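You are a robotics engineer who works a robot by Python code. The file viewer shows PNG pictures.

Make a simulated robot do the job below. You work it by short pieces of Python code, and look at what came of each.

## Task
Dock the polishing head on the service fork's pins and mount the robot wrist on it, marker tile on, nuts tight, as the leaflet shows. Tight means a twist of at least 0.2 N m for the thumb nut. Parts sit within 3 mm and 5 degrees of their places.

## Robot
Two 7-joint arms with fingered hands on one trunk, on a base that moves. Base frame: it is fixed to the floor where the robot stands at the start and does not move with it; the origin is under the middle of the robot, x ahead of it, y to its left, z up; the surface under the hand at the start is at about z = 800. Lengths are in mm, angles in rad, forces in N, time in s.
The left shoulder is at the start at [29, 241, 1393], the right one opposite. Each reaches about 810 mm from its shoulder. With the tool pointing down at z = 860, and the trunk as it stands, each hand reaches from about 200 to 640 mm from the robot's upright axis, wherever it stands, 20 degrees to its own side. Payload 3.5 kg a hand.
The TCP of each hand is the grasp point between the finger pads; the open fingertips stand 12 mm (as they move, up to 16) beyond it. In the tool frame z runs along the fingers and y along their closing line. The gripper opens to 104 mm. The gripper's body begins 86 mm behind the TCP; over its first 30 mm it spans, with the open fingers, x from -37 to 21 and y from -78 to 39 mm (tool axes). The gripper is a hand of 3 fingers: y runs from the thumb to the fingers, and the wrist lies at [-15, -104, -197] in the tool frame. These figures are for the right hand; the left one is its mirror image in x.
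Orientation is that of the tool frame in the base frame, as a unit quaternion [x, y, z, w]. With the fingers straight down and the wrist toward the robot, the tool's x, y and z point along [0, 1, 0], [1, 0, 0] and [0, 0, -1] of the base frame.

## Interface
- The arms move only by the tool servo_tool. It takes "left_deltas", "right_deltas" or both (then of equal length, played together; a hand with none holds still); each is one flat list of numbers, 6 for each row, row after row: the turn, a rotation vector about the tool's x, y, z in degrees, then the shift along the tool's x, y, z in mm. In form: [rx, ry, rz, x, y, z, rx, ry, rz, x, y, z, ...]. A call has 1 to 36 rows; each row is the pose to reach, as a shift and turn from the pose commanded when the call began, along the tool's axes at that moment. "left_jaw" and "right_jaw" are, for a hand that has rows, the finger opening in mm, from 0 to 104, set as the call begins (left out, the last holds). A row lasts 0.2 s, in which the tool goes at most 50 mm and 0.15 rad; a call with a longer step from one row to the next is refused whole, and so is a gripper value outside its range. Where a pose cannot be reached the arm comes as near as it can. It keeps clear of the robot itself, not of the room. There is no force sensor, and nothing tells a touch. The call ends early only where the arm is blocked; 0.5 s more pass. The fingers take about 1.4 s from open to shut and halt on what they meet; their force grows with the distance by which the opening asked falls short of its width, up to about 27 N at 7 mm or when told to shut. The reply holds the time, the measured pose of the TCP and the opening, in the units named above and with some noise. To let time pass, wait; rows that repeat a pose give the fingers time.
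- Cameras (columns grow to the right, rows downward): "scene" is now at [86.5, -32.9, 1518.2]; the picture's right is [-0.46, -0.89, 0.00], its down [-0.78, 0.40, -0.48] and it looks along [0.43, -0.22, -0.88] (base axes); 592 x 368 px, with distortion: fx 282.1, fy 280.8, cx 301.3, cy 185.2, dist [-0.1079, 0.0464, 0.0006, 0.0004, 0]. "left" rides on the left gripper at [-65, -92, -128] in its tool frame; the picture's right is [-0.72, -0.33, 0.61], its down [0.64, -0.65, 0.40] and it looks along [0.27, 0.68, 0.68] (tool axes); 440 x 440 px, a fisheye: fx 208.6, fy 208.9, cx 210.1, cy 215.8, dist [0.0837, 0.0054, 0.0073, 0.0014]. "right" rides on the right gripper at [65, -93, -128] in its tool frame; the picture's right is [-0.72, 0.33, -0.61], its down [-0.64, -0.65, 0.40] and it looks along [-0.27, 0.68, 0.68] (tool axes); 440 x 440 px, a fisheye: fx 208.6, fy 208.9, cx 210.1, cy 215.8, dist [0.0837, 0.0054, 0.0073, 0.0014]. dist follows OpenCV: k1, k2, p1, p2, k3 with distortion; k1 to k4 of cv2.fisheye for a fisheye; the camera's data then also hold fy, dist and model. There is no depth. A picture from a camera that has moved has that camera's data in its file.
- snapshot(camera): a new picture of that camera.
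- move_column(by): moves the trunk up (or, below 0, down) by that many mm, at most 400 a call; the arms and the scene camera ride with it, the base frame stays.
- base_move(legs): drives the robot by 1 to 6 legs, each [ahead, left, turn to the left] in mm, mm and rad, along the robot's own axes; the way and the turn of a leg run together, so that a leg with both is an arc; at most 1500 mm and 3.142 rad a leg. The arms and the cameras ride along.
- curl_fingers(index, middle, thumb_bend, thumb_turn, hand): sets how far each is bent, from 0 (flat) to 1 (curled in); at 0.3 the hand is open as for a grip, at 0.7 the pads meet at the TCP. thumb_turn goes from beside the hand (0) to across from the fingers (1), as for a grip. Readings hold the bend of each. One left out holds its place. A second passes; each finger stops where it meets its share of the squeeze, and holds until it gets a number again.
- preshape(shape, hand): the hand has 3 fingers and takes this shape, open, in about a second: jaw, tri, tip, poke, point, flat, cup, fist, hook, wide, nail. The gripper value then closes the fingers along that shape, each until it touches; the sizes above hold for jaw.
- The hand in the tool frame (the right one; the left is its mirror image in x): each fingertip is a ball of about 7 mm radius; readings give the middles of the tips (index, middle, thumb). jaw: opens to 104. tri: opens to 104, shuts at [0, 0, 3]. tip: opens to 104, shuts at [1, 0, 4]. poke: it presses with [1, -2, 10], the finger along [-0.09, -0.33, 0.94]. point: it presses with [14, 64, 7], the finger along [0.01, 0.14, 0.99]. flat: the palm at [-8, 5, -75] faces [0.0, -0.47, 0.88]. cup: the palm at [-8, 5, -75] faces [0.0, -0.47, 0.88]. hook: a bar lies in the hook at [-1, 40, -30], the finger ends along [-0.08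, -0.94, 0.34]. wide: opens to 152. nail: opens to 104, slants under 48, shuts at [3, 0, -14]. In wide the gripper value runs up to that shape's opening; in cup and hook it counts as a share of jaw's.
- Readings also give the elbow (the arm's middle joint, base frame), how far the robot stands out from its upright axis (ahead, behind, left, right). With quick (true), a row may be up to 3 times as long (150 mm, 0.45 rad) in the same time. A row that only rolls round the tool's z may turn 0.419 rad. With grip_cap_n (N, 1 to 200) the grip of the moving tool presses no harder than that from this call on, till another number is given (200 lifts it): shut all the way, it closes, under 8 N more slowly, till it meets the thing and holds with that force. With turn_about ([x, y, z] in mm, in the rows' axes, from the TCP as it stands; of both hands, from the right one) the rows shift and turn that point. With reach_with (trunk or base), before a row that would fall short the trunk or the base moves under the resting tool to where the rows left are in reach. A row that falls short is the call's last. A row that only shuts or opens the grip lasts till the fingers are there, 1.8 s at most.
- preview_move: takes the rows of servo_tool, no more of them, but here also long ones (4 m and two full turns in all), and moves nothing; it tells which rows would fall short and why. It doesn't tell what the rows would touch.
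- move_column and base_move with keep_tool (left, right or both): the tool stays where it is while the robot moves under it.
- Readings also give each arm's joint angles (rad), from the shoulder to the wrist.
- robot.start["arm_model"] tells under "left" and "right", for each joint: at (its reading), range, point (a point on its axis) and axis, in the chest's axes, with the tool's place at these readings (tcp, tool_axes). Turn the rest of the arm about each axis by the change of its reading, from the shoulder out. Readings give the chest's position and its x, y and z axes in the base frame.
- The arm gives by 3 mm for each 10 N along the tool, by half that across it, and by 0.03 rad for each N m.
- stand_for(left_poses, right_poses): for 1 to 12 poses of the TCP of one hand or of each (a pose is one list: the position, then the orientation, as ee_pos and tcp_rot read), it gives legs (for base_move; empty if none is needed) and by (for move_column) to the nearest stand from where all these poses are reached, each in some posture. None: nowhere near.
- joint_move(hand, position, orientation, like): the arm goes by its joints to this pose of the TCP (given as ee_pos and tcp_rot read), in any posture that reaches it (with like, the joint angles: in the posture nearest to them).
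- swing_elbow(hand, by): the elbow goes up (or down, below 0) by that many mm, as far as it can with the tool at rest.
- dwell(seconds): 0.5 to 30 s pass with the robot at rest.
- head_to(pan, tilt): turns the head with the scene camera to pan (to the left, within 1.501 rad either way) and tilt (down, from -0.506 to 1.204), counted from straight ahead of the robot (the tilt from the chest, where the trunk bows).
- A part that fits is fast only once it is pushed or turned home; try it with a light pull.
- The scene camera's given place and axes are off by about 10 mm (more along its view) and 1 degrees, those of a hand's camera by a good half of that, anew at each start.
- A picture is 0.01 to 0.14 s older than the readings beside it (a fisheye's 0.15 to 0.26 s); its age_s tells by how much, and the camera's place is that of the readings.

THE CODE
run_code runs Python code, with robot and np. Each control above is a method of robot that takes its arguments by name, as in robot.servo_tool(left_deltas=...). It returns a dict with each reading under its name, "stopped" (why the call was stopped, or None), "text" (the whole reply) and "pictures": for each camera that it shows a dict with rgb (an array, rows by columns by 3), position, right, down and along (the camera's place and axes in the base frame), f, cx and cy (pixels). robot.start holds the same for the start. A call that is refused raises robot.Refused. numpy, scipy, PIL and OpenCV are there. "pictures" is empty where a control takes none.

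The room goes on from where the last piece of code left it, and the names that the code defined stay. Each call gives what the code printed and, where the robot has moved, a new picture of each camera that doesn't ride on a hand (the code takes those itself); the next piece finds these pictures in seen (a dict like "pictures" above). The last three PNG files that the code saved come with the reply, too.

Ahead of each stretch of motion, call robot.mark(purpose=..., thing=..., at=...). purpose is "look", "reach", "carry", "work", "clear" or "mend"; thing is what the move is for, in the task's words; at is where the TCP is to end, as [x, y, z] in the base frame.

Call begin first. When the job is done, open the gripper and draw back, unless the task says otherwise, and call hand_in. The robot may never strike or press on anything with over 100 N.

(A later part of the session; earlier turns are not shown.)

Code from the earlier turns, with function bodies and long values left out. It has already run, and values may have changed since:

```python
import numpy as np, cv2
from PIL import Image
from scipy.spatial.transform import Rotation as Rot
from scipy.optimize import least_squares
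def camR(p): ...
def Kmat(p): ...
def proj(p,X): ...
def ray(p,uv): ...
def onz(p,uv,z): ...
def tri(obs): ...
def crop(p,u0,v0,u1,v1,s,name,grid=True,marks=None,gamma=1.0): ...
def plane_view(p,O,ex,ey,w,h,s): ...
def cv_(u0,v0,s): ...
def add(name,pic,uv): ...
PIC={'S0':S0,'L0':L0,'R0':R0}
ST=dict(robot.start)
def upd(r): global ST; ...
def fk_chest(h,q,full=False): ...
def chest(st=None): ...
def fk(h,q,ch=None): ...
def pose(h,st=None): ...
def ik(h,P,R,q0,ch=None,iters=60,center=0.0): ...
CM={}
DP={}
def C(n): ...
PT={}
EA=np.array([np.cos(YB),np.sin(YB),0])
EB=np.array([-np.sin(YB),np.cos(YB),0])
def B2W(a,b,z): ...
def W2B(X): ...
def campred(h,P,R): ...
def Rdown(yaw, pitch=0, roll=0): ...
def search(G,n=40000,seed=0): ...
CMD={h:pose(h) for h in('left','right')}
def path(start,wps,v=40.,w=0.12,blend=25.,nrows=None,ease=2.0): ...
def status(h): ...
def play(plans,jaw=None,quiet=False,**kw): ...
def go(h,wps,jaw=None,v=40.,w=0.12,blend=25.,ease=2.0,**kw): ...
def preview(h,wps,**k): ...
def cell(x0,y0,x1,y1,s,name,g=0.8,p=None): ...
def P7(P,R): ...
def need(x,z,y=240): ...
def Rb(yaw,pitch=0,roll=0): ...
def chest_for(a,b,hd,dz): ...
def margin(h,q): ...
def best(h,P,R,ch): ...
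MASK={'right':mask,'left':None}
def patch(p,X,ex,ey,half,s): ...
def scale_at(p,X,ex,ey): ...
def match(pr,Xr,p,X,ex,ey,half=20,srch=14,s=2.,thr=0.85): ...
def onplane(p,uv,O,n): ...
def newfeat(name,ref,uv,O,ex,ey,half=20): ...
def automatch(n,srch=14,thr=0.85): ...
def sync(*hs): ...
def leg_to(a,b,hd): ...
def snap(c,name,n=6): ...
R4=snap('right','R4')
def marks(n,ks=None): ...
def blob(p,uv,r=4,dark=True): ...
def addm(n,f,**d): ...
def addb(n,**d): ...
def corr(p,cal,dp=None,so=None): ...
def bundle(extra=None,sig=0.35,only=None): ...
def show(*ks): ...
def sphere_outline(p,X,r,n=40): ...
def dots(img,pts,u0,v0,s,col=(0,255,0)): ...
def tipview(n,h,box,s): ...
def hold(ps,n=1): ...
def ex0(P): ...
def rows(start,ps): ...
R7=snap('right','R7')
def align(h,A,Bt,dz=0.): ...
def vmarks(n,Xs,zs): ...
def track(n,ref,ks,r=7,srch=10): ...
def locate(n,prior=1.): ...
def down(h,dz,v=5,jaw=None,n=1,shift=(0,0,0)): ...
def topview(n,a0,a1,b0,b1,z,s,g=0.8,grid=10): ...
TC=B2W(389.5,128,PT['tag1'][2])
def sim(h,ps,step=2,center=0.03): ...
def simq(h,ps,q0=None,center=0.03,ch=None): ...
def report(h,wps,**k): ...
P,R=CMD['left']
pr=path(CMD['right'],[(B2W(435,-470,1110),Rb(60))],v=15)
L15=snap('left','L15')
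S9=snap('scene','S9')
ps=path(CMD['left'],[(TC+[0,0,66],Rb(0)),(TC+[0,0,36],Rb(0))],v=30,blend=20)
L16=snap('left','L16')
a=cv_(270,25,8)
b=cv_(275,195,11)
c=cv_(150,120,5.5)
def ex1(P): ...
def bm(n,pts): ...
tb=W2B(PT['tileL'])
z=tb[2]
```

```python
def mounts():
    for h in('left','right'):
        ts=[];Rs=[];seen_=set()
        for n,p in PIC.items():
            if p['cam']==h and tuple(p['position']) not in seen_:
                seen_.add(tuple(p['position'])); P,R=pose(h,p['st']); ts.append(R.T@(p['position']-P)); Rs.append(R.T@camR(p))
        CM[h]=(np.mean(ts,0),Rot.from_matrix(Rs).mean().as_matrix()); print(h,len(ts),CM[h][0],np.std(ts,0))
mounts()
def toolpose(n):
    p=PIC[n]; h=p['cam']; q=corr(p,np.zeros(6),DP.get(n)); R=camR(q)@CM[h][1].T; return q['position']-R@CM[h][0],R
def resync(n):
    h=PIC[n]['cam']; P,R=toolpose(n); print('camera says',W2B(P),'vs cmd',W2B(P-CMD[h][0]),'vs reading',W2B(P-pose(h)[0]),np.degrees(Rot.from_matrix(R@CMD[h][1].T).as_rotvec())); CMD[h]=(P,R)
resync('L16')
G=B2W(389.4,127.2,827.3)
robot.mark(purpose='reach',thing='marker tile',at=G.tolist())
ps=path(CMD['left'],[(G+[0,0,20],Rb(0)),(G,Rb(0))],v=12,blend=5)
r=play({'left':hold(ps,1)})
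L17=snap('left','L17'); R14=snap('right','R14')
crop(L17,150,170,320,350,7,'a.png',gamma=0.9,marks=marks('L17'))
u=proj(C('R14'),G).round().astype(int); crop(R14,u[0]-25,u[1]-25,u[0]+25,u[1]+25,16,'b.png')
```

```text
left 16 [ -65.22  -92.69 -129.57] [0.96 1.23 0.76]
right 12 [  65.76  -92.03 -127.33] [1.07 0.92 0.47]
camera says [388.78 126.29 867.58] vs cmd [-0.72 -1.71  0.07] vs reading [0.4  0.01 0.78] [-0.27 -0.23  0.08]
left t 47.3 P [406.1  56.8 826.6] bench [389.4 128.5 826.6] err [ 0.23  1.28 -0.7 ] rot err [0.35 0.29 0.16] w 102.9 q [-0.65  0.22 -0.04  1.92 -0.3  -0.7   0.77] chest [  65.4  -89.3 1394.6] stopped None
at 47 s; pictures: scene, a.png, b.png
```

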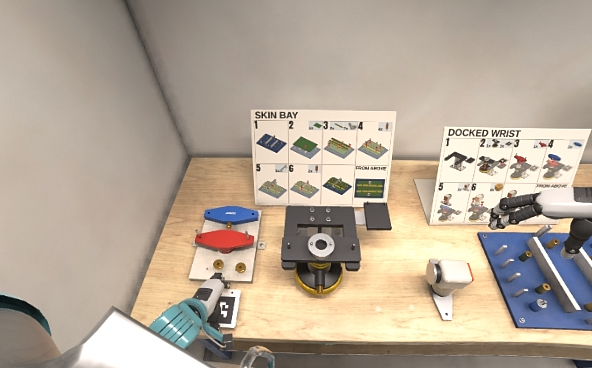

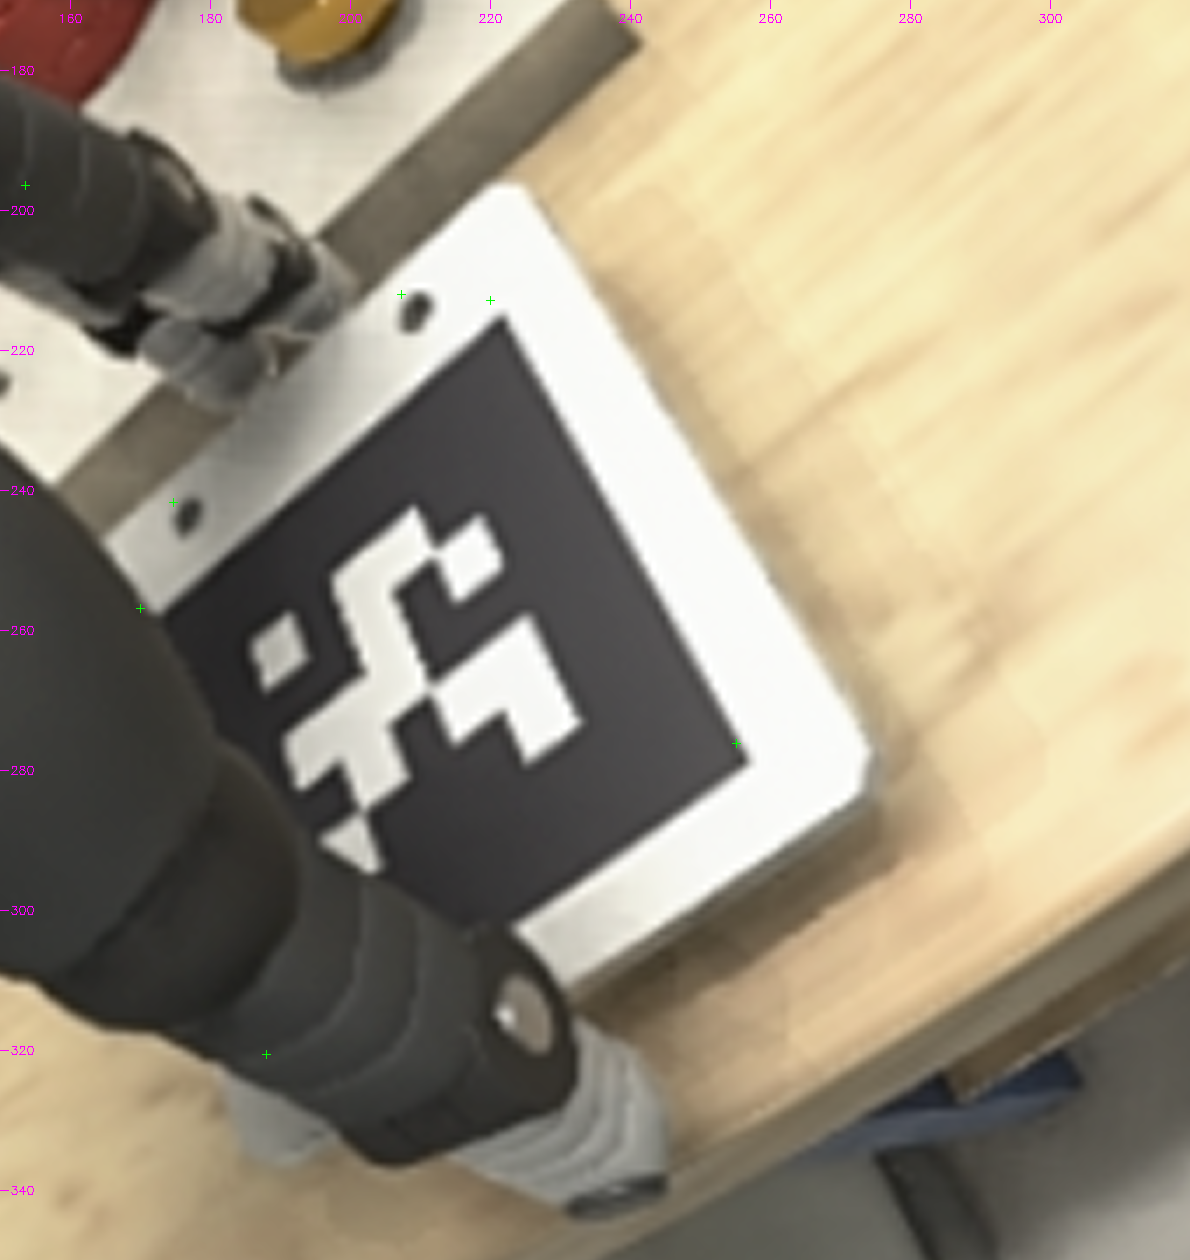

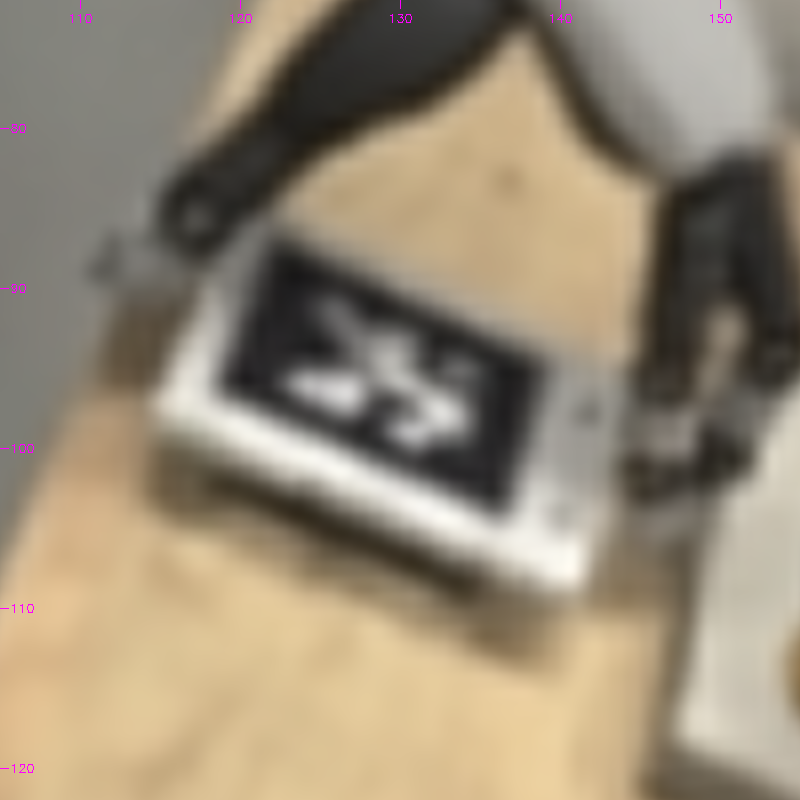

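```python
a=cv_(150,170,7)
addm('L17',a,tileL=(187,518),tileR=(415,311),tag2=(503,315),tag3=(751,764))
locate('L17',2.); P_,R_=toolpose('L17'); print(W2B(P_),[ (R_.T@(PT[k]-P_)) for k in('tileL','tileR','tag3')])
r=play({'left':[CMD['left']]},{'left':0},grip_cap_n=16); print(ST['left_fingertips'],ST['left_bend'])
L18=snap('left','L18'); R15=snap('right','R15')
crop(L18,150,170,320,350,7,'a.png',gamma=0.9)
crop(R15,u[0]-25,u[1]-25,u[0]+25,u[1]+25,16,'b.png')
```

```text
L17 4 med 0.19 max 0.25 [ 0.05 -0.15 -0.  ] [ 1.56 -0.54  1.47]
[390.32 126.99 828.49] [array([22.72, 36.64, -1.27]), array([-21.24,  36.7 ,  -1.45]), array([-31.64, -38.29,  -1.25])]
left t 48.4 P [405.9  57.  826.8] bench [389.17 128.66 826.8 ] err [ 0.03  1.48 -0.5 ] rot err [0.35 0.29 0.16] w 93.8 q [-0.65  0.22 -0.04  1.92 -0.3  -0.7   0.77] chest [  65.4  -89.4 1394.6] stopped None
[[-6.2, 52.8, 5.3], [11.1, 50.8, 4.1], [-0.3, -53.4, 2.9]] [0.33, 0.37, 0.34, 0.97]
at 48 s; pictures: scene, a.png, b.png
```

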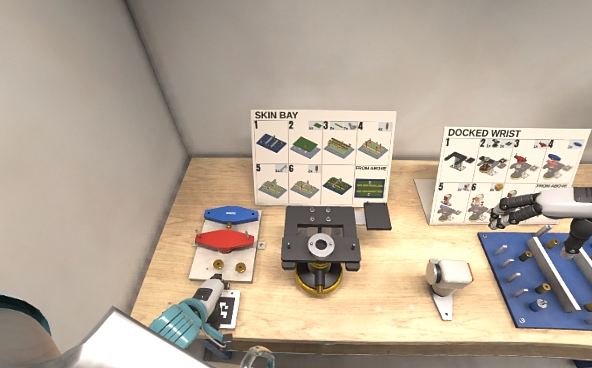

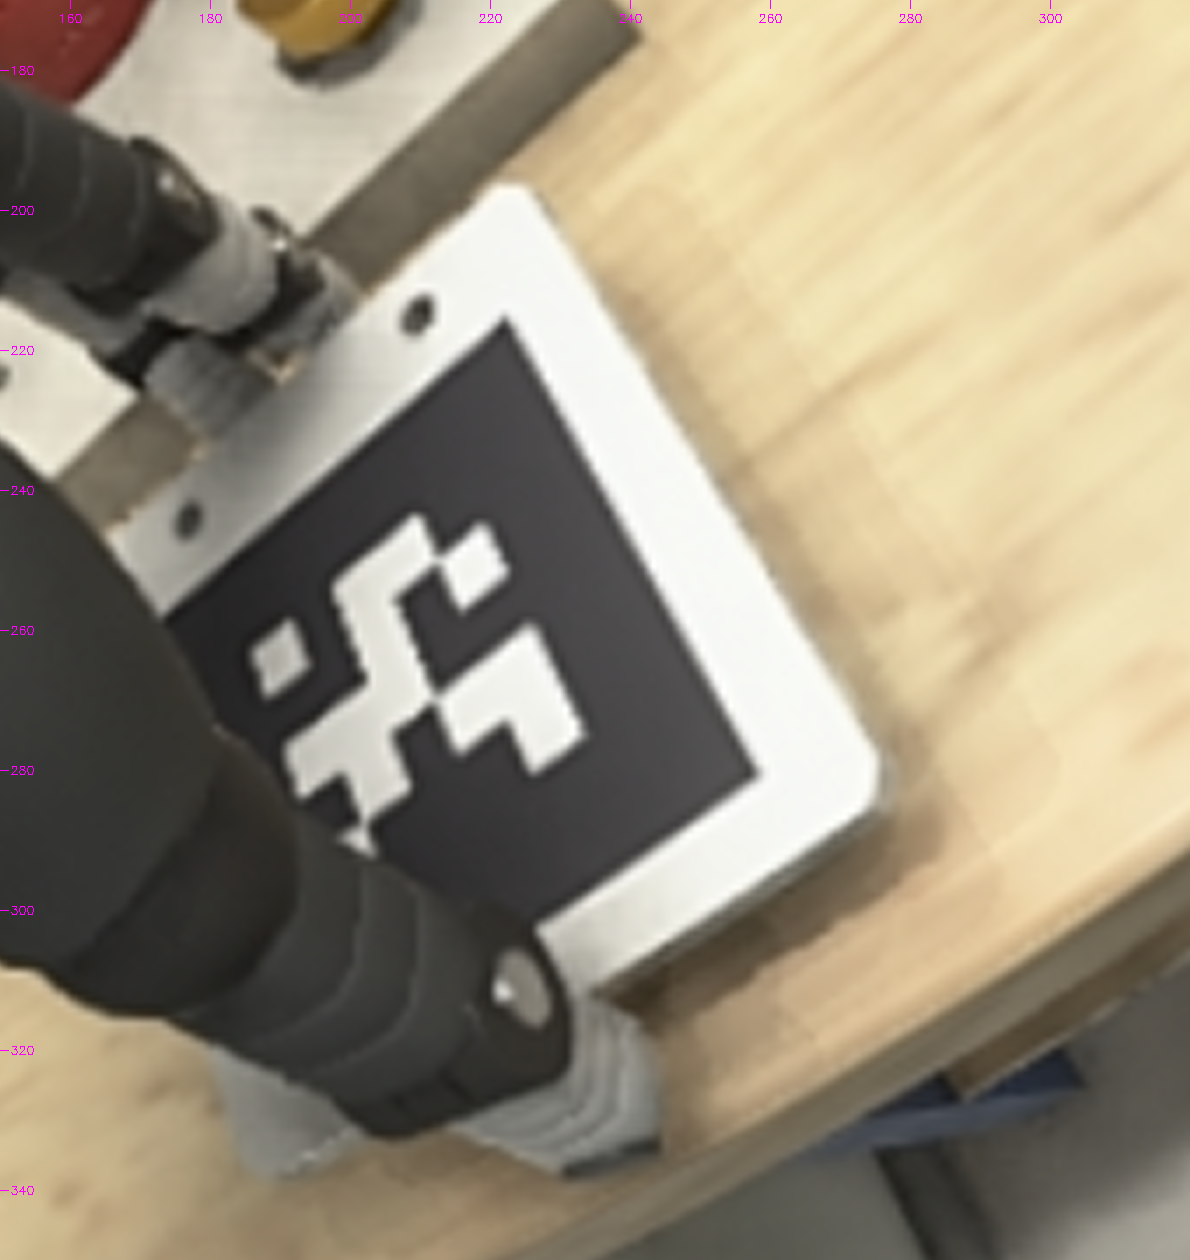

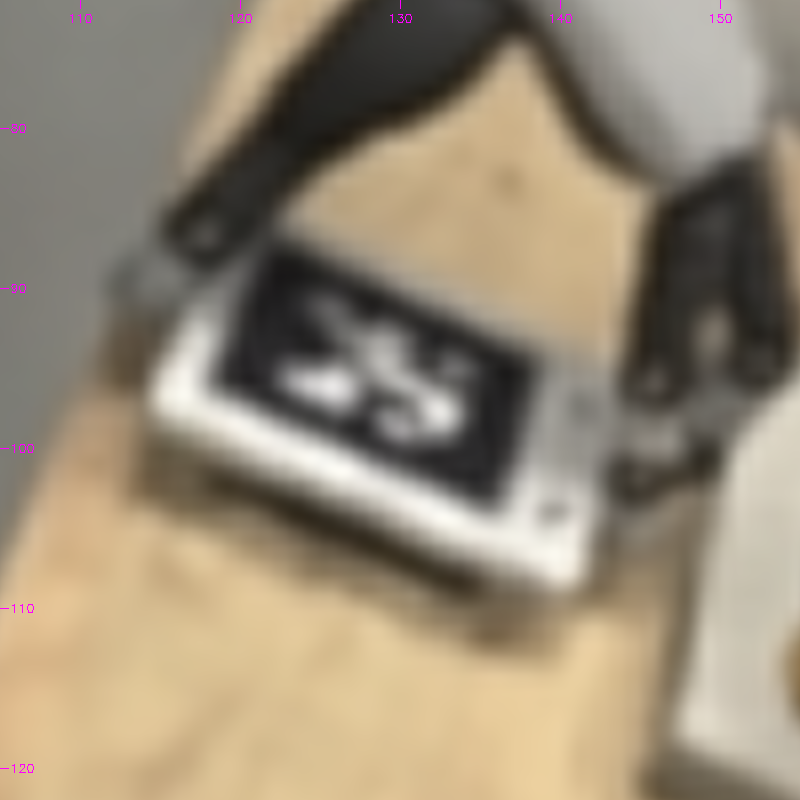

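```python
robot.mark(purpose='carry',thing='marker tile',at=B2W(588.5,-255.6,952).tolist())
P,R=CMD['left']
r=play({'left':hold(path(CMD['left'],[(P+[0,0,30],R)],v=10),1)}); print(ST['left_fingertips'])
L19=snap('left','L19')
Image.fromarray(np.hstack([crop(L18,150,180,290,345,5.5,None),crop(L19,150,180,290,345,5.5,None)])).save('a.png')
wps=[(B2W(410,120,905),Rb(0)),(B2W(490,75,1015),Rb(0)),(B2W(545,-110,1035),Rb(0)),(B2W(575,-250,1000),Rb(0)),(B2W(578,-255,985),Rb(0))]
ps=report('left',wps,v=36,blend=25); print(robot.preview_move(left_deltas=rows(CMD['left'],ps))['text'])
```

```text
left t 49.9 P [406.   56.9 857.6] bench [389.28 128.58 857.6 ] err [0.13 1.38 0.3 ] rot err [0.35 0.29 0.16] w 92.5 q [-0.69  0.26 -0.04  2.04 -0.28 -0.8   0.77] chest [  65.5  -89.3 1394.8] stopped None
[[-5.7, 50.7, 5.4], [11.0, 50.5, 4.3], [0.0, -51.4, 3.8]]
18 0 elbow b range -12.0 281.0 zmin 1096.0 q4max 2.36 q6min -1.67 err 0.0 end [ 0.57 -0.27 -0.51  1.14 -0.47 -1.37  0.97] [ 313.  -12. 1162.]
18 0.03 elbow b range 3.0 286.0 zmin 1098.0 q4max 2.36 q6min -1.68 err 0.0 end [ 0.64 -0.18 -0.67  1.14 -0.32 -1.41  1.08] [ 335.    3. 1166.]
every row is in reach
left fingertips at the last pose, as now bent (base frame): [[572.0, -369.0, 978.0], [574.0, -352.0, 979.0], [472.0, -345.0, 980.0]]
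at 50 s; pictures: scene, a.png
```

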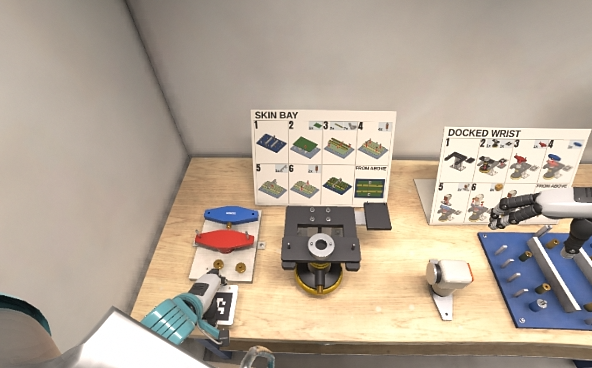

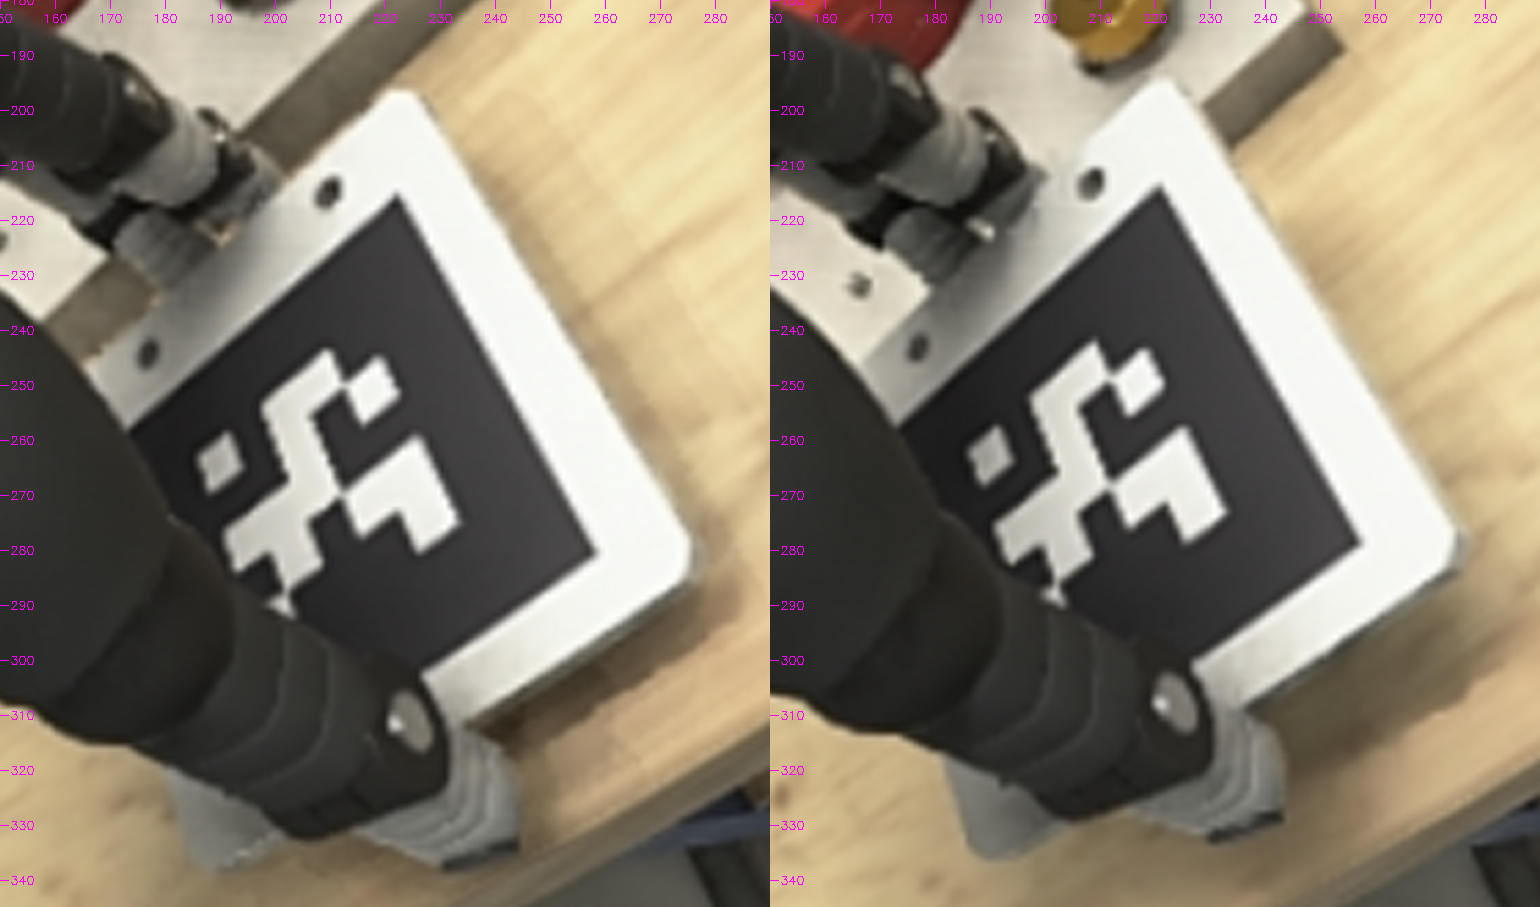

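```python
wps=[(B2W(410,120,905),Rb(0)),(B2W(490,75,1015),Rb(0)),(B2W(550,-110,1035),Rb(0)),(B2W(580,-205,1005),Rb(0)),(B2W(582,-226,982),Rb(0))]
ps=path(CMD['left'],wps,v=36,blend=25)
r=play({'left':hold(ps,2)}); print(W2B(ST['left_elbow']))
L20=snap('left','L20'); R16=snap('right','R16'); S11=snap('scene','S11')
crop(L20,0,0,440,440,3,'a.png',gamma=0.8,marks=marks('L20'))
crop(L20,160,170,330,340,8,'b.png',gamma=0.8,marks=marks('L20'))
u=proj(C('R16'),PT['tpRt']).round().astype(int); crop(R16,u[0]-70,u[1]-60,u[0]+40,u[1]+40,10,'c.png',gamma=0.8,marks=marks('R16'))
```

```text
left t 53.9 P [ 531.4 -326.   979.3] bench [ 581.13 -225.73  979.3 ] err [-0.81  0.42 -2.7 ] rot err [ 0.12  0.4  -0.25] w 92.8 q [ 0.64 -0.03 -0.78  1.26 -0.18 -1.46  1.13] chest [  65.5  -89.4 1394.3] stopped None
[ 352.86   37.6  1159.3 ]
at 54 s; pictures: scene, a.png, b.png, c.png
```

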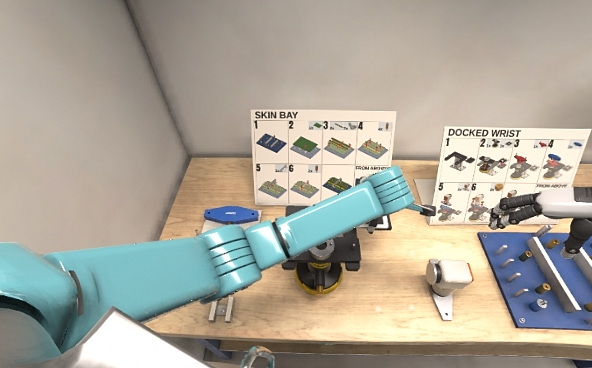

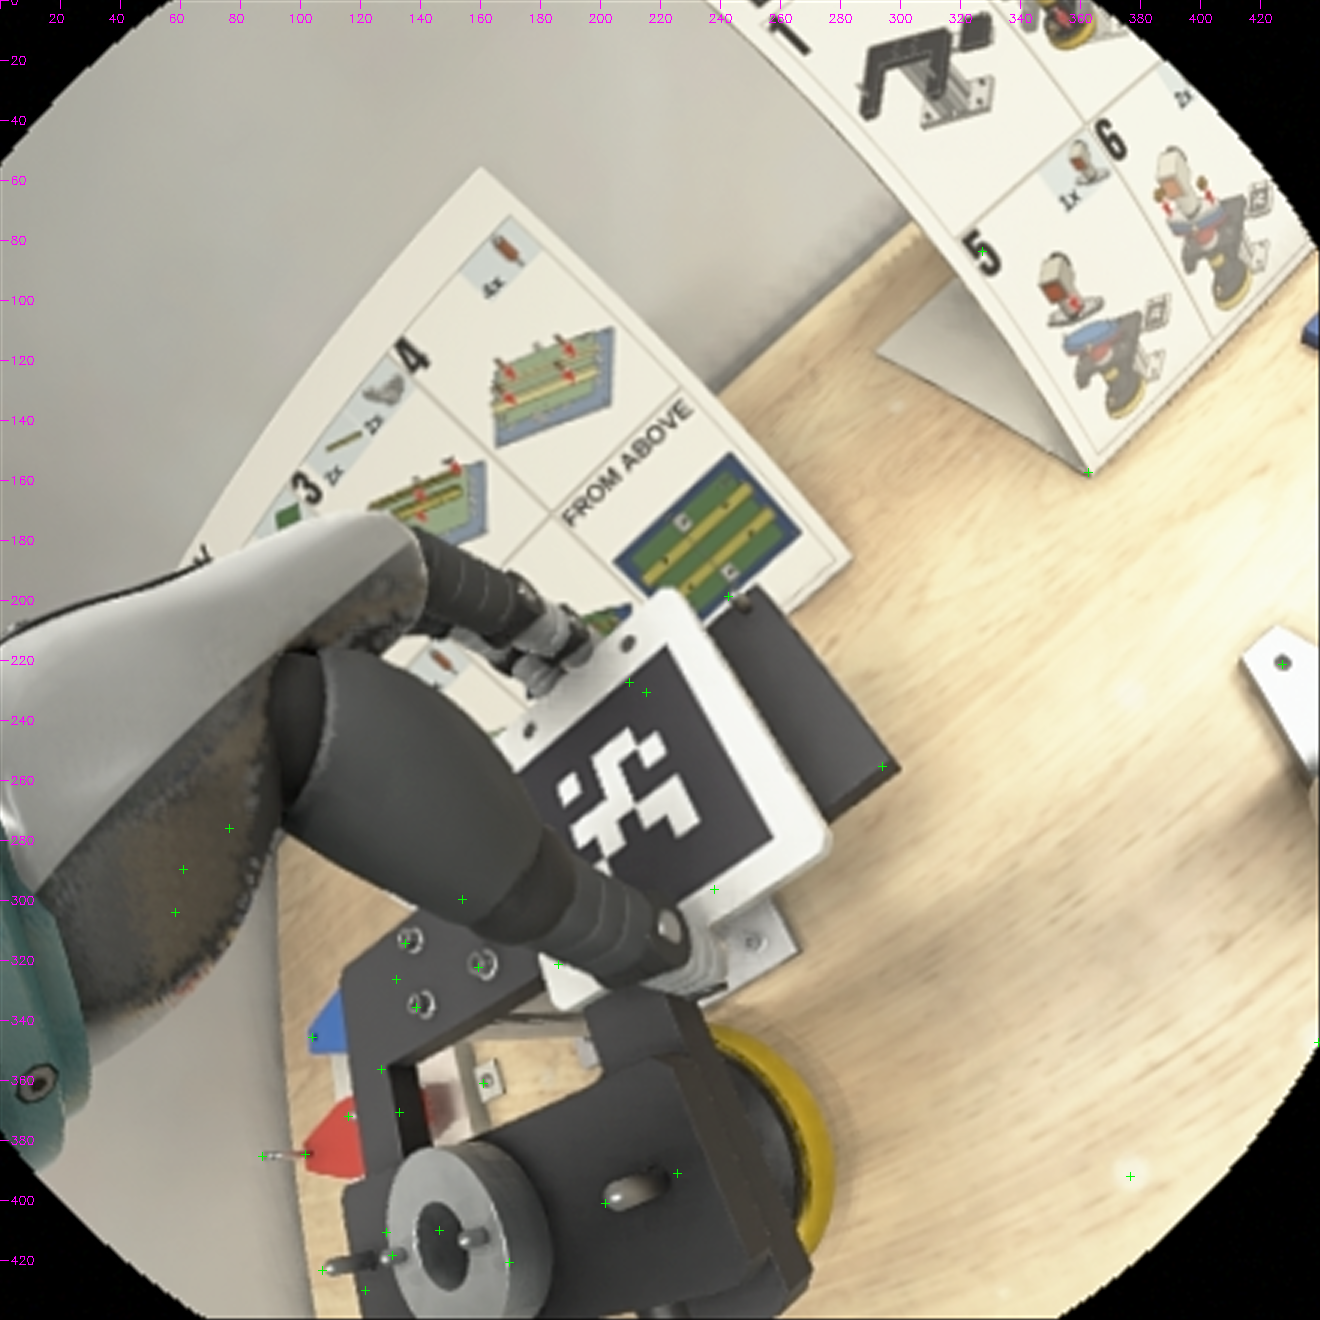

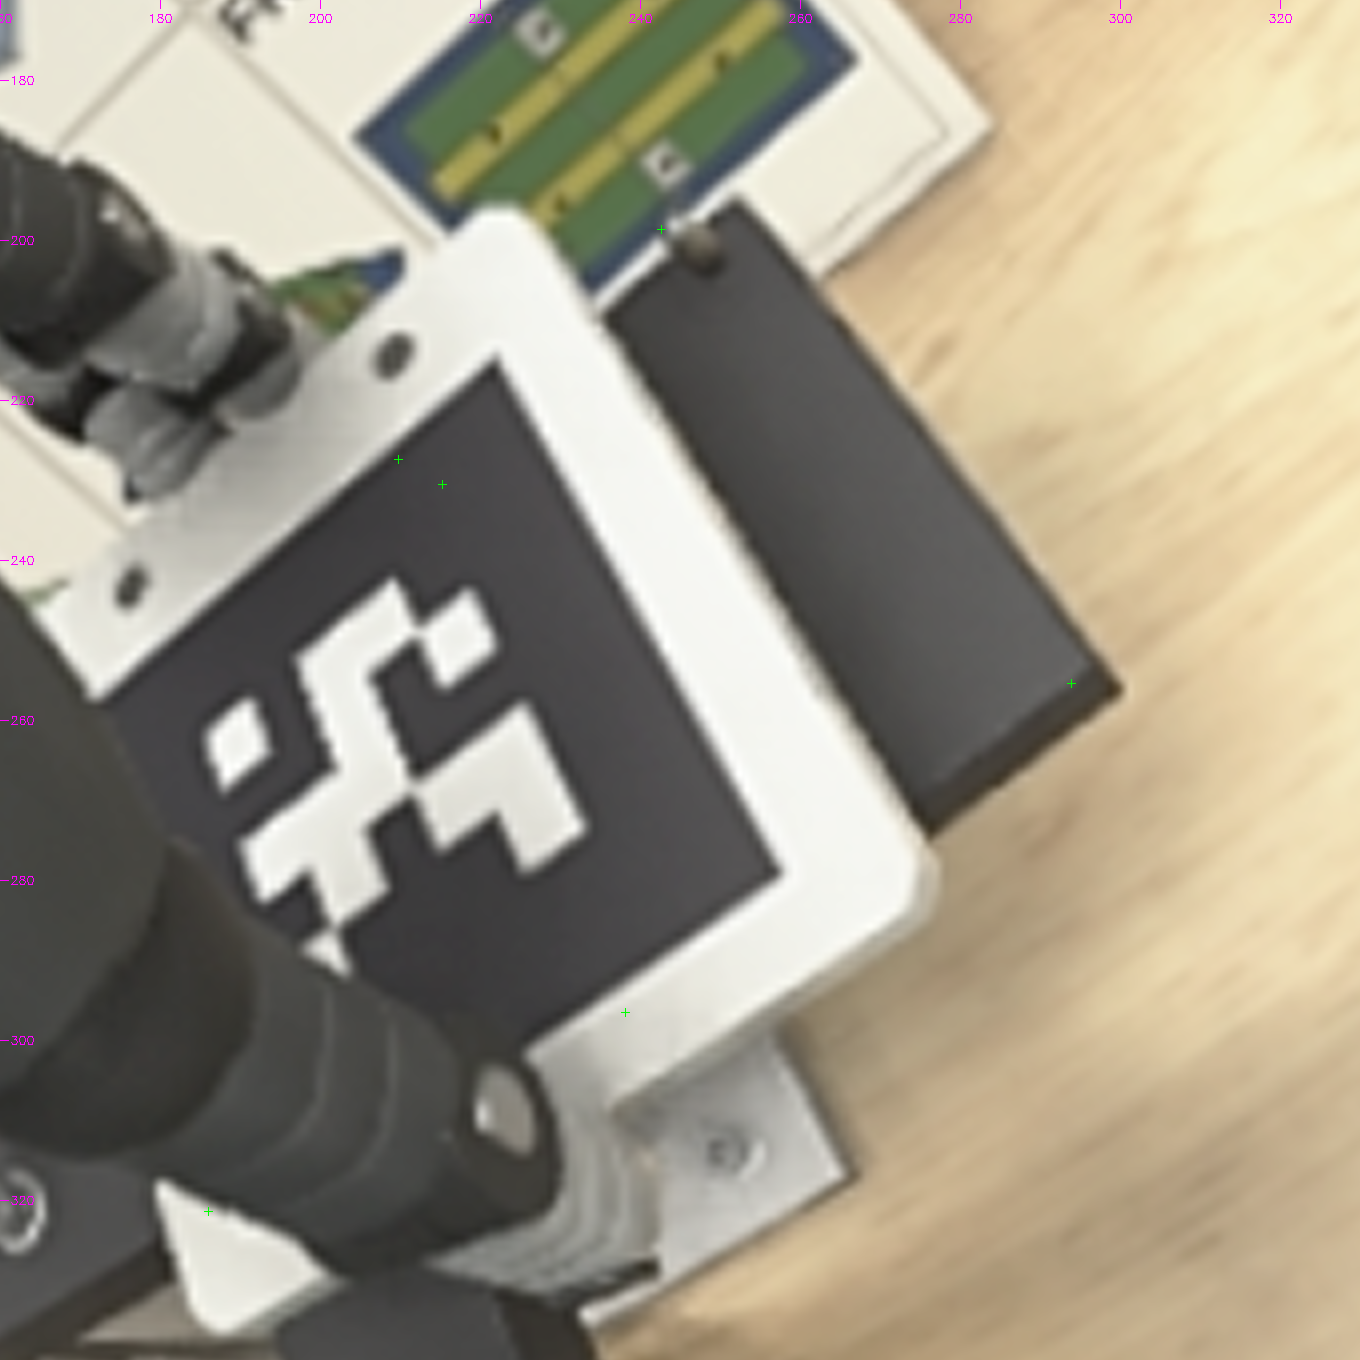

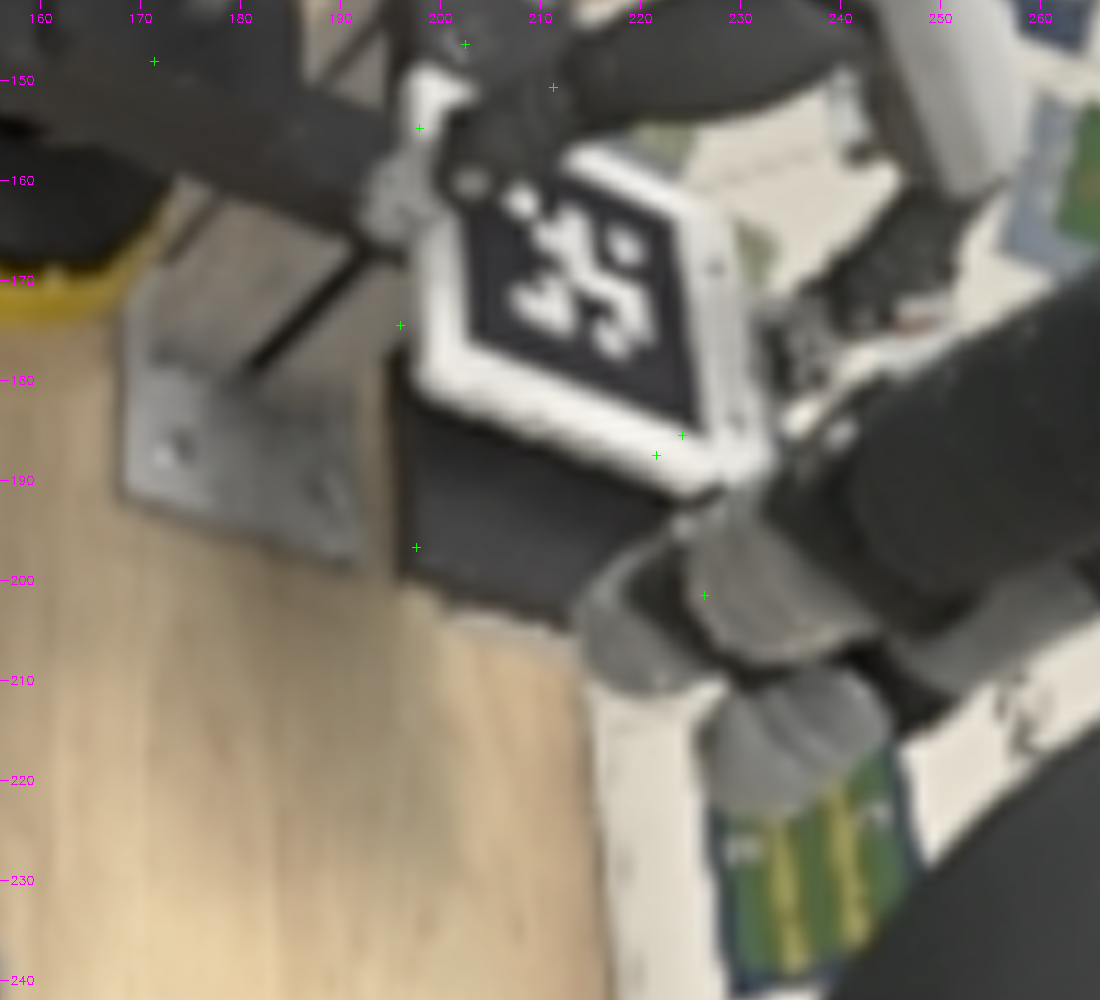

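```python
a=cv_(160,170,8); f3=lambda x,y:(x/3,y/3)
addm('L20',a,tpRt=(678,225),tpRb=(706,255),brFR=(1092,659))
addm('L20',f3,sc1=(409,940),sc3=(420,1004),sc4=(482,964),inL=(386,1064),pinRt=(613,1199),pinLt=(331,1269),hpLt=(386,1258),hpRt=(466,1240),hubC=(443,1245),redLt=(265,1157),spot2=(1131,1175),trayscrewR=(487,1081))
addb('L20',wrH2=((427.6,220.8),4.5))
print(automatch('L20',srch=8),automatch('R16',srch=8))
addm('R16',cv_(u[0]-70,u[1]-60,10),brFR=(409,580)) if False else None
bundle(ex1,only=['L20','R16'])
show('hubC','hpLt','hpRt','tpLt','tpLb','tpRt','tpRb','brFL','brFR','tileL','tileR')
def gray(p): return p['rgb'].astype(np.float32).mean(2)
def samp(G_,uv): return cv2.remap(G_,uv[:,0:1].astype(np.float32),uv[:,1:2].astype(np.float32),cv2.INTER_CUBIC)[:,0]
from scipy.ndimage import map_coordinates
def samp(G_,uv): return map_coordinates(G_,[uv[:,1],uv[:,0]],order=1,mode='nearest')
def tilefit(n,guess):
    O=(PT['tileL']+PT['tileR'])/2
    A_,B_=np.meshgrid(np.arange(-79,5,0.8),np.arange(-38,38,0.8)); M=A_.ravel()[:,None]*EA+B_.ravel()[:,None]*EB
    u0=proj(C('L16'),O+M); mk=cv2.dilate(MASK['left'],np.ones((9,9)))
    p=C(n); u1=proj(p,guess+M); ok=(mk[u0[:,1].astype(int),u0[:,0].astype(int)]==0)&(cv2.dilate(mk,np.ones((7,7)))[u1[:,1].astype(int),u1[:,0].astype(int)]==0); M=M[ok]; u0=u0[ok]
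    x=np.zeros(6)
    for sg in(2.5,0.8):
        def hp(im):
            g=cv2.GaussianBlur(im,(0,0),sg); return g
        I0=samp(hp(gray(PIC['L16'])),u0); G1=hp(gray(PIC[n])); m1=M@EA/50; m2=M@EB/50
        Bm=np.stack([I0,I0*m1,I0*m2,np.ones_like(I0),m1,m2],1); Q,_=np.linalg.qr(Bm)
        def res(x):
            I=samp(G1,proj(p,guess+x[3:]+Rot.from_rotvec(x[:3]/50).apply(M))); return I-Q@(Q.T@I)
        x=least_squares(res,x,diff_step=None,loss='soft_l1',f_scale=8,jac=lambda x:np.stack([(res(x+d*.05)-res(x-d*.05))/.1 for d in np.eye(6)],1)).x
    Rr=Rot.from_rotvec(x[:3]/50); print('rms',res(x).std().round(1),'rot(bench)',np.degrees(W2B(x[:3]/50)))
    return [guess+x[3:]+Rr.apply(PT[k]-O) for k in('tileL','tileR')]
P_,R_=toolpose('L20'); hs=tilefit('L20',P_+R_@np.array([0.7,36.5,-1.3])); print([W2B(h) for h in hs],[R_.T@(h-P_) for h in hs])
print([proj(C('L20'),h) for h in hs],a(132,587),a(394,355),[proj(C('R16'),h) for h in hs],cv_(u[0]-70,u[1]-60,10)(716,268),cv_(u[0]-70,u[1]-60,10)(738,418))
```

```text
wrH2 [-0.06 -0.08] 10 24
scene [-0.52 -0.33  0.44] [ 4.81 -0.37  5.54] sd [0.08 0.07 0.07] [0.82 1.47 1.65]
left [-0.5  -0.18 -0.05] [ 5.96 -4.71  1.24] sd [0.07 0.07 0.06] [1.29 0.94 1.38]
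right [ 0.2  -0.21 -0.08] [4.04 3.46 6.17] sd [0.07 0.07 0.07] [1.41 1.03 1.36]
stands [(np.float64(0.01), array([ 0.36, -0.99])), (np.float64(-0.0), array([-0.,  0.]))]
L20 26 rms 0.40 [ 0.01 -0.03 -0.03] [-0.36  0.73  0.99] [('pinLt', 1.0), ('brFR', 1.0)]
R16 24 rms 0.15 [ 0.03  0.08 -0.03] [-0.04  0.4  -0.59] []
hubC [ 487.15 -111.45  979.93] | hpLt [487.12 -90.66 987.24] | hpRt [ 487.31 -132.53  987.18] | tpLt [ 626.3  -234.22  957.32] | tpLb [ 626.3  -234.16  948.03] | tpRt [ 626.35 -278.26  957.09] | tpRb [ 626.5  -278.13  948.06] | brFL [ 553.39 -225.94  947.58] | brFR [ 554.36 -284.94  947.61] | tileL [426.64 150.16 828.46] | tileR [426.87 106.08 828.45] | 
rms 6.3 rot(bench) [ 0.18 -0.79 -0.61]
[array([ 618.64, -203.2 ,  981.25]), array([ 618.4 , -247.28,  981.1 ])] [array([23.2 , 37.73, -0.91]), array([-20.88,  37.73,  -0.76])]
[array([176.27, 243.26]), array([209.09, 214.03])] (176.5, 243.375) (209.25, 214.375) [array([227.37, 168.81]), array([229.75, 184.02])] (np.float64(227.6), np.float64(168.8)) (np.float64(229.8), np.float64(183.8))
at 54 s; pictures: none, as the robot has not moved
```

```python
TP=[(PT['tpLt']+PT['tpLb'])/2,(PT['tpRt']+PT['tpRb'])/2]
T=align('left',hs,TP,965.5-981.2)
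# level the tile about its holes
Rl=Rot.from_rotvec(np.radians(0.7)*EB).as_matrix(); ctr=np.r_[((TP[0]+TP[1])/2)[:2],965.5]; T=(ctr+Rl@(T[0]-ctr),Rl@T[1])
ps=path(CMD['left'],[(T[0]+[0,0,7],T[1]),T],v=14,blend=6)
r=play({'left':hold(ps,2)})
L21=snap('left','L21'); R17=snap('right','R17')
track('L21','L20',['sc1','sc3','sc4','inL','pinRt','hpRt','wrH2','spot2'],6,6)
automatch('L21',srch=8); locate('L21'); automatch('R17',srch=8); locate('R17')
P_,R_=toolpose('L21'); hs=tilefit('L21',P_+R_@np.array([1.1,37.7,-.85])); print([W2B(h) for h in hs],[W2B(h-t) for h,t in zip(hs,TP)],[R_.T@(h-P_) for h in hs])
crop(L21,100,170,330,440,5,'b.png',gamma=0.8,marks=marks('L21'))
crop(R17,u[0]-50,u[1]-50,u[0]+20,u[1]+20,14,'c.png',gamma=0.8,marks=[proj(C('R17'),h) for h in hs])
```

```text
turn 0.47 shift [  7.84 -30.95 -15.7 ]
left t 55.6 P [ 534.  -358.5  964.3] bench [ 589.5  -257.24  964.3 ] err [-0.36  0.07 -2.45] rot err [ 0.1   0.1  -0.31] w 92.8 q [ 0.8  -0.07 -0.98  1.   -0.02 -1.35  1.29] chest [  63.9  -89.8 1394.6] stopped None
L21 15 med 0.12 max 0.85 [ 0.03  0.04 -0.01] [-0.1   0.87  0.21]
R17 24 med 0.05 max 0.68 [ 0.01  0.07 -0.02] [-0.02  0.22 -0.37]
rms 5.6 rot(bench) [ 0.16 -0.22 -0.22]
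[array([ 626.55, -234.68,  965.89]), array([ 626.61, -278.76,  965.75])] [array([ 0.25, -0.49, 13.21]), array([ 0.19, -0.56, 13.18])] [array([23.11, 37.61, -0.9 ]), array([-20.97,  37.6 ,  -0.82])]
at 56 s; pictures: scene, b.png, c.png
```

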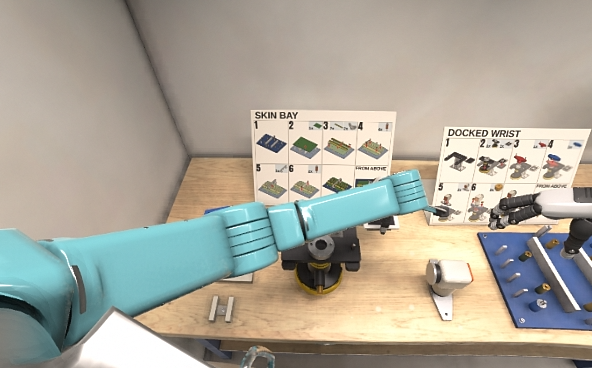

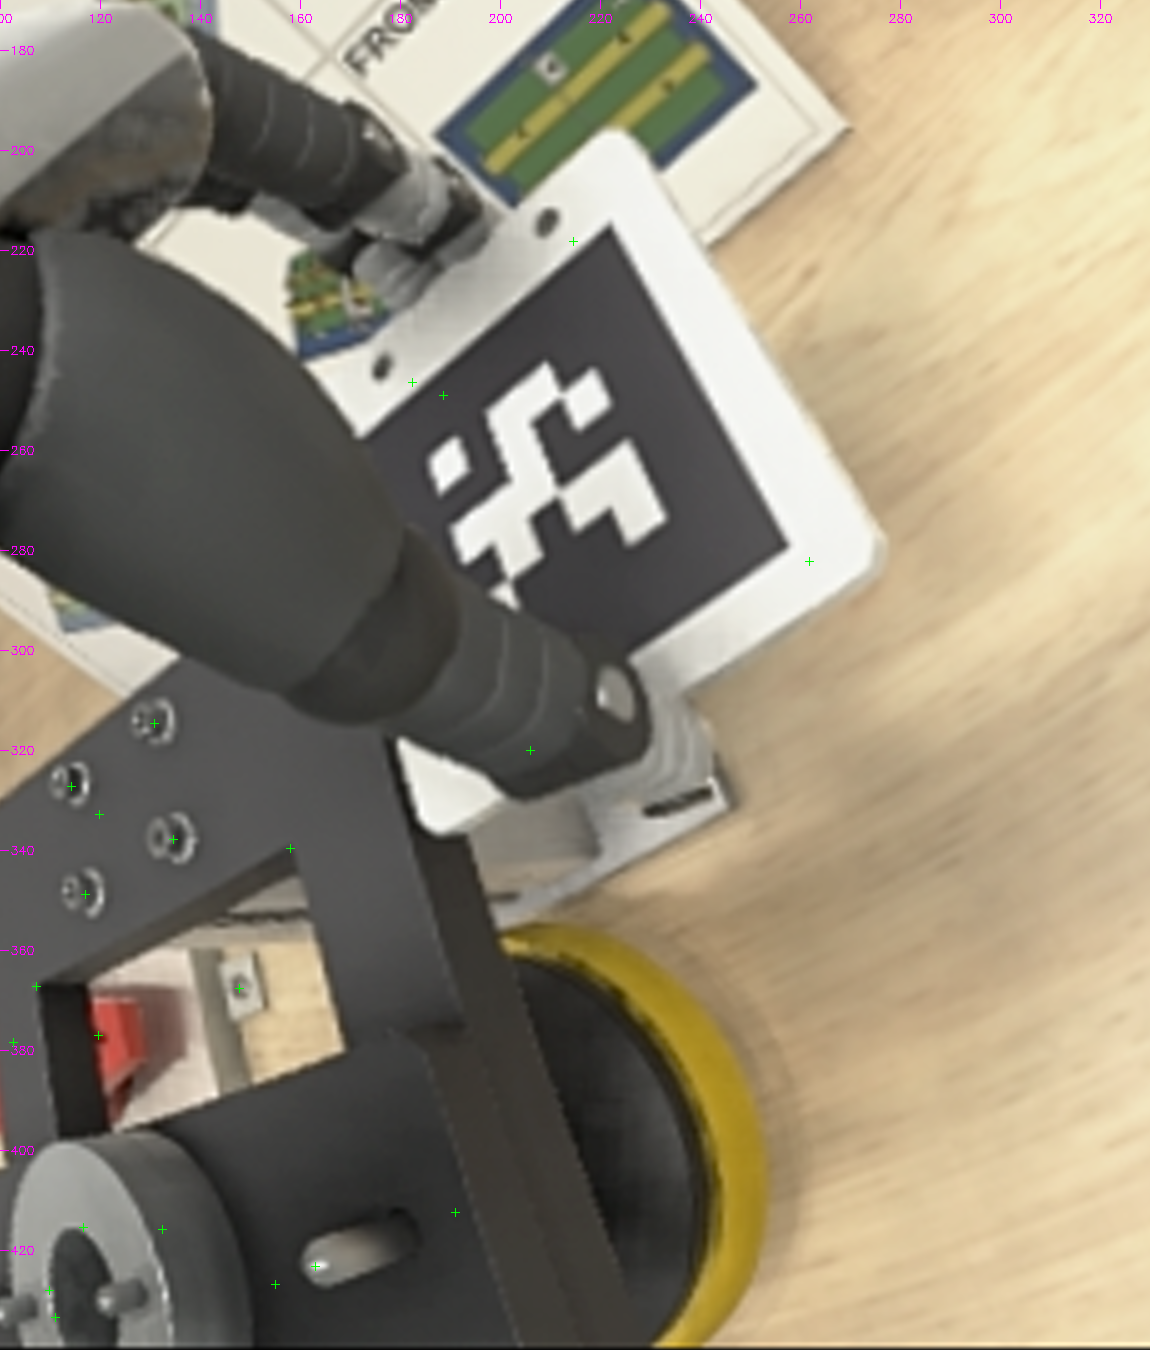

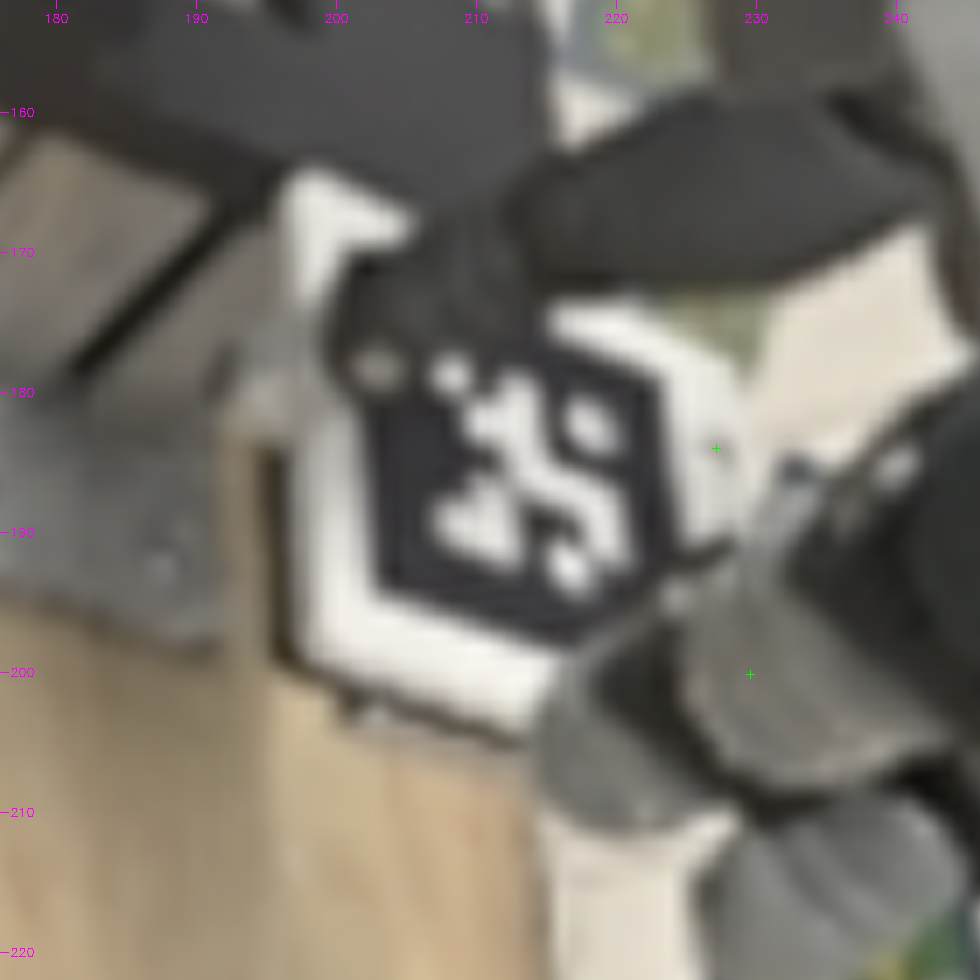

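```python
P,R=CMD['left']; sh=B2W(-0.2,0.5,0)
r=play({'left':[(P+sh+[0,0,-d],R) for d in(1.5,4,7,9.5,10,10)]})
L22=snap('left','L22')
track('L22','L21',['sc1','sc3','sc4','inL','pinRt','hpRt','wrH2','spot2'],6,6); automatch('L22',srch=8); locate('L22')
P_,R_=toolpose('L22'); hs=tilefit('L22',P_+R_@np.array([1.1,37.7,-.85])); print([W2B(h) for h in hs],[W2B(h-t) for h,t in zip(hs,TP)],[R_.T@(h-P_) for h in hs])
Image.fromarray(np.hstack([crop(L21,160,185,240,265,10,None),crop(L22,160,185,240,265,10,None)])).save('a.png')
```

```text
left t 56.9 P [ 533.5 -357.9  954.8] bench [ 588.9  -256.74  954.8 ] err [-0.75  0.15 -1.95] rot err [ 0.25 -0.07 -0.31] w 92.7 q [ 0.86 -0.05 -1.13  0.96  0.1  -1.32  1.38] chest [  63.8  -89.8 1394.7] stopped None
L22 14 med 0.18 max 0.94 [-0.02 -0.04 -0.14] [-0.7  -0.89  1.03]
rms 5.8 rot(bench) [ 0.32 -0.26 -0.17]
[array([ 625.97, -234.45,  957.23]), array([ 626.07, -278.52,  956.98])] [array([-0.33, -0.26,  4.56]), array([-0.35, -0.33,  4.4 ])] [array([23.19, 37.39, -0.93]), array([-20.89,  37.44,  -0.75])]
at 57 s; pictures: scene, a.png
```

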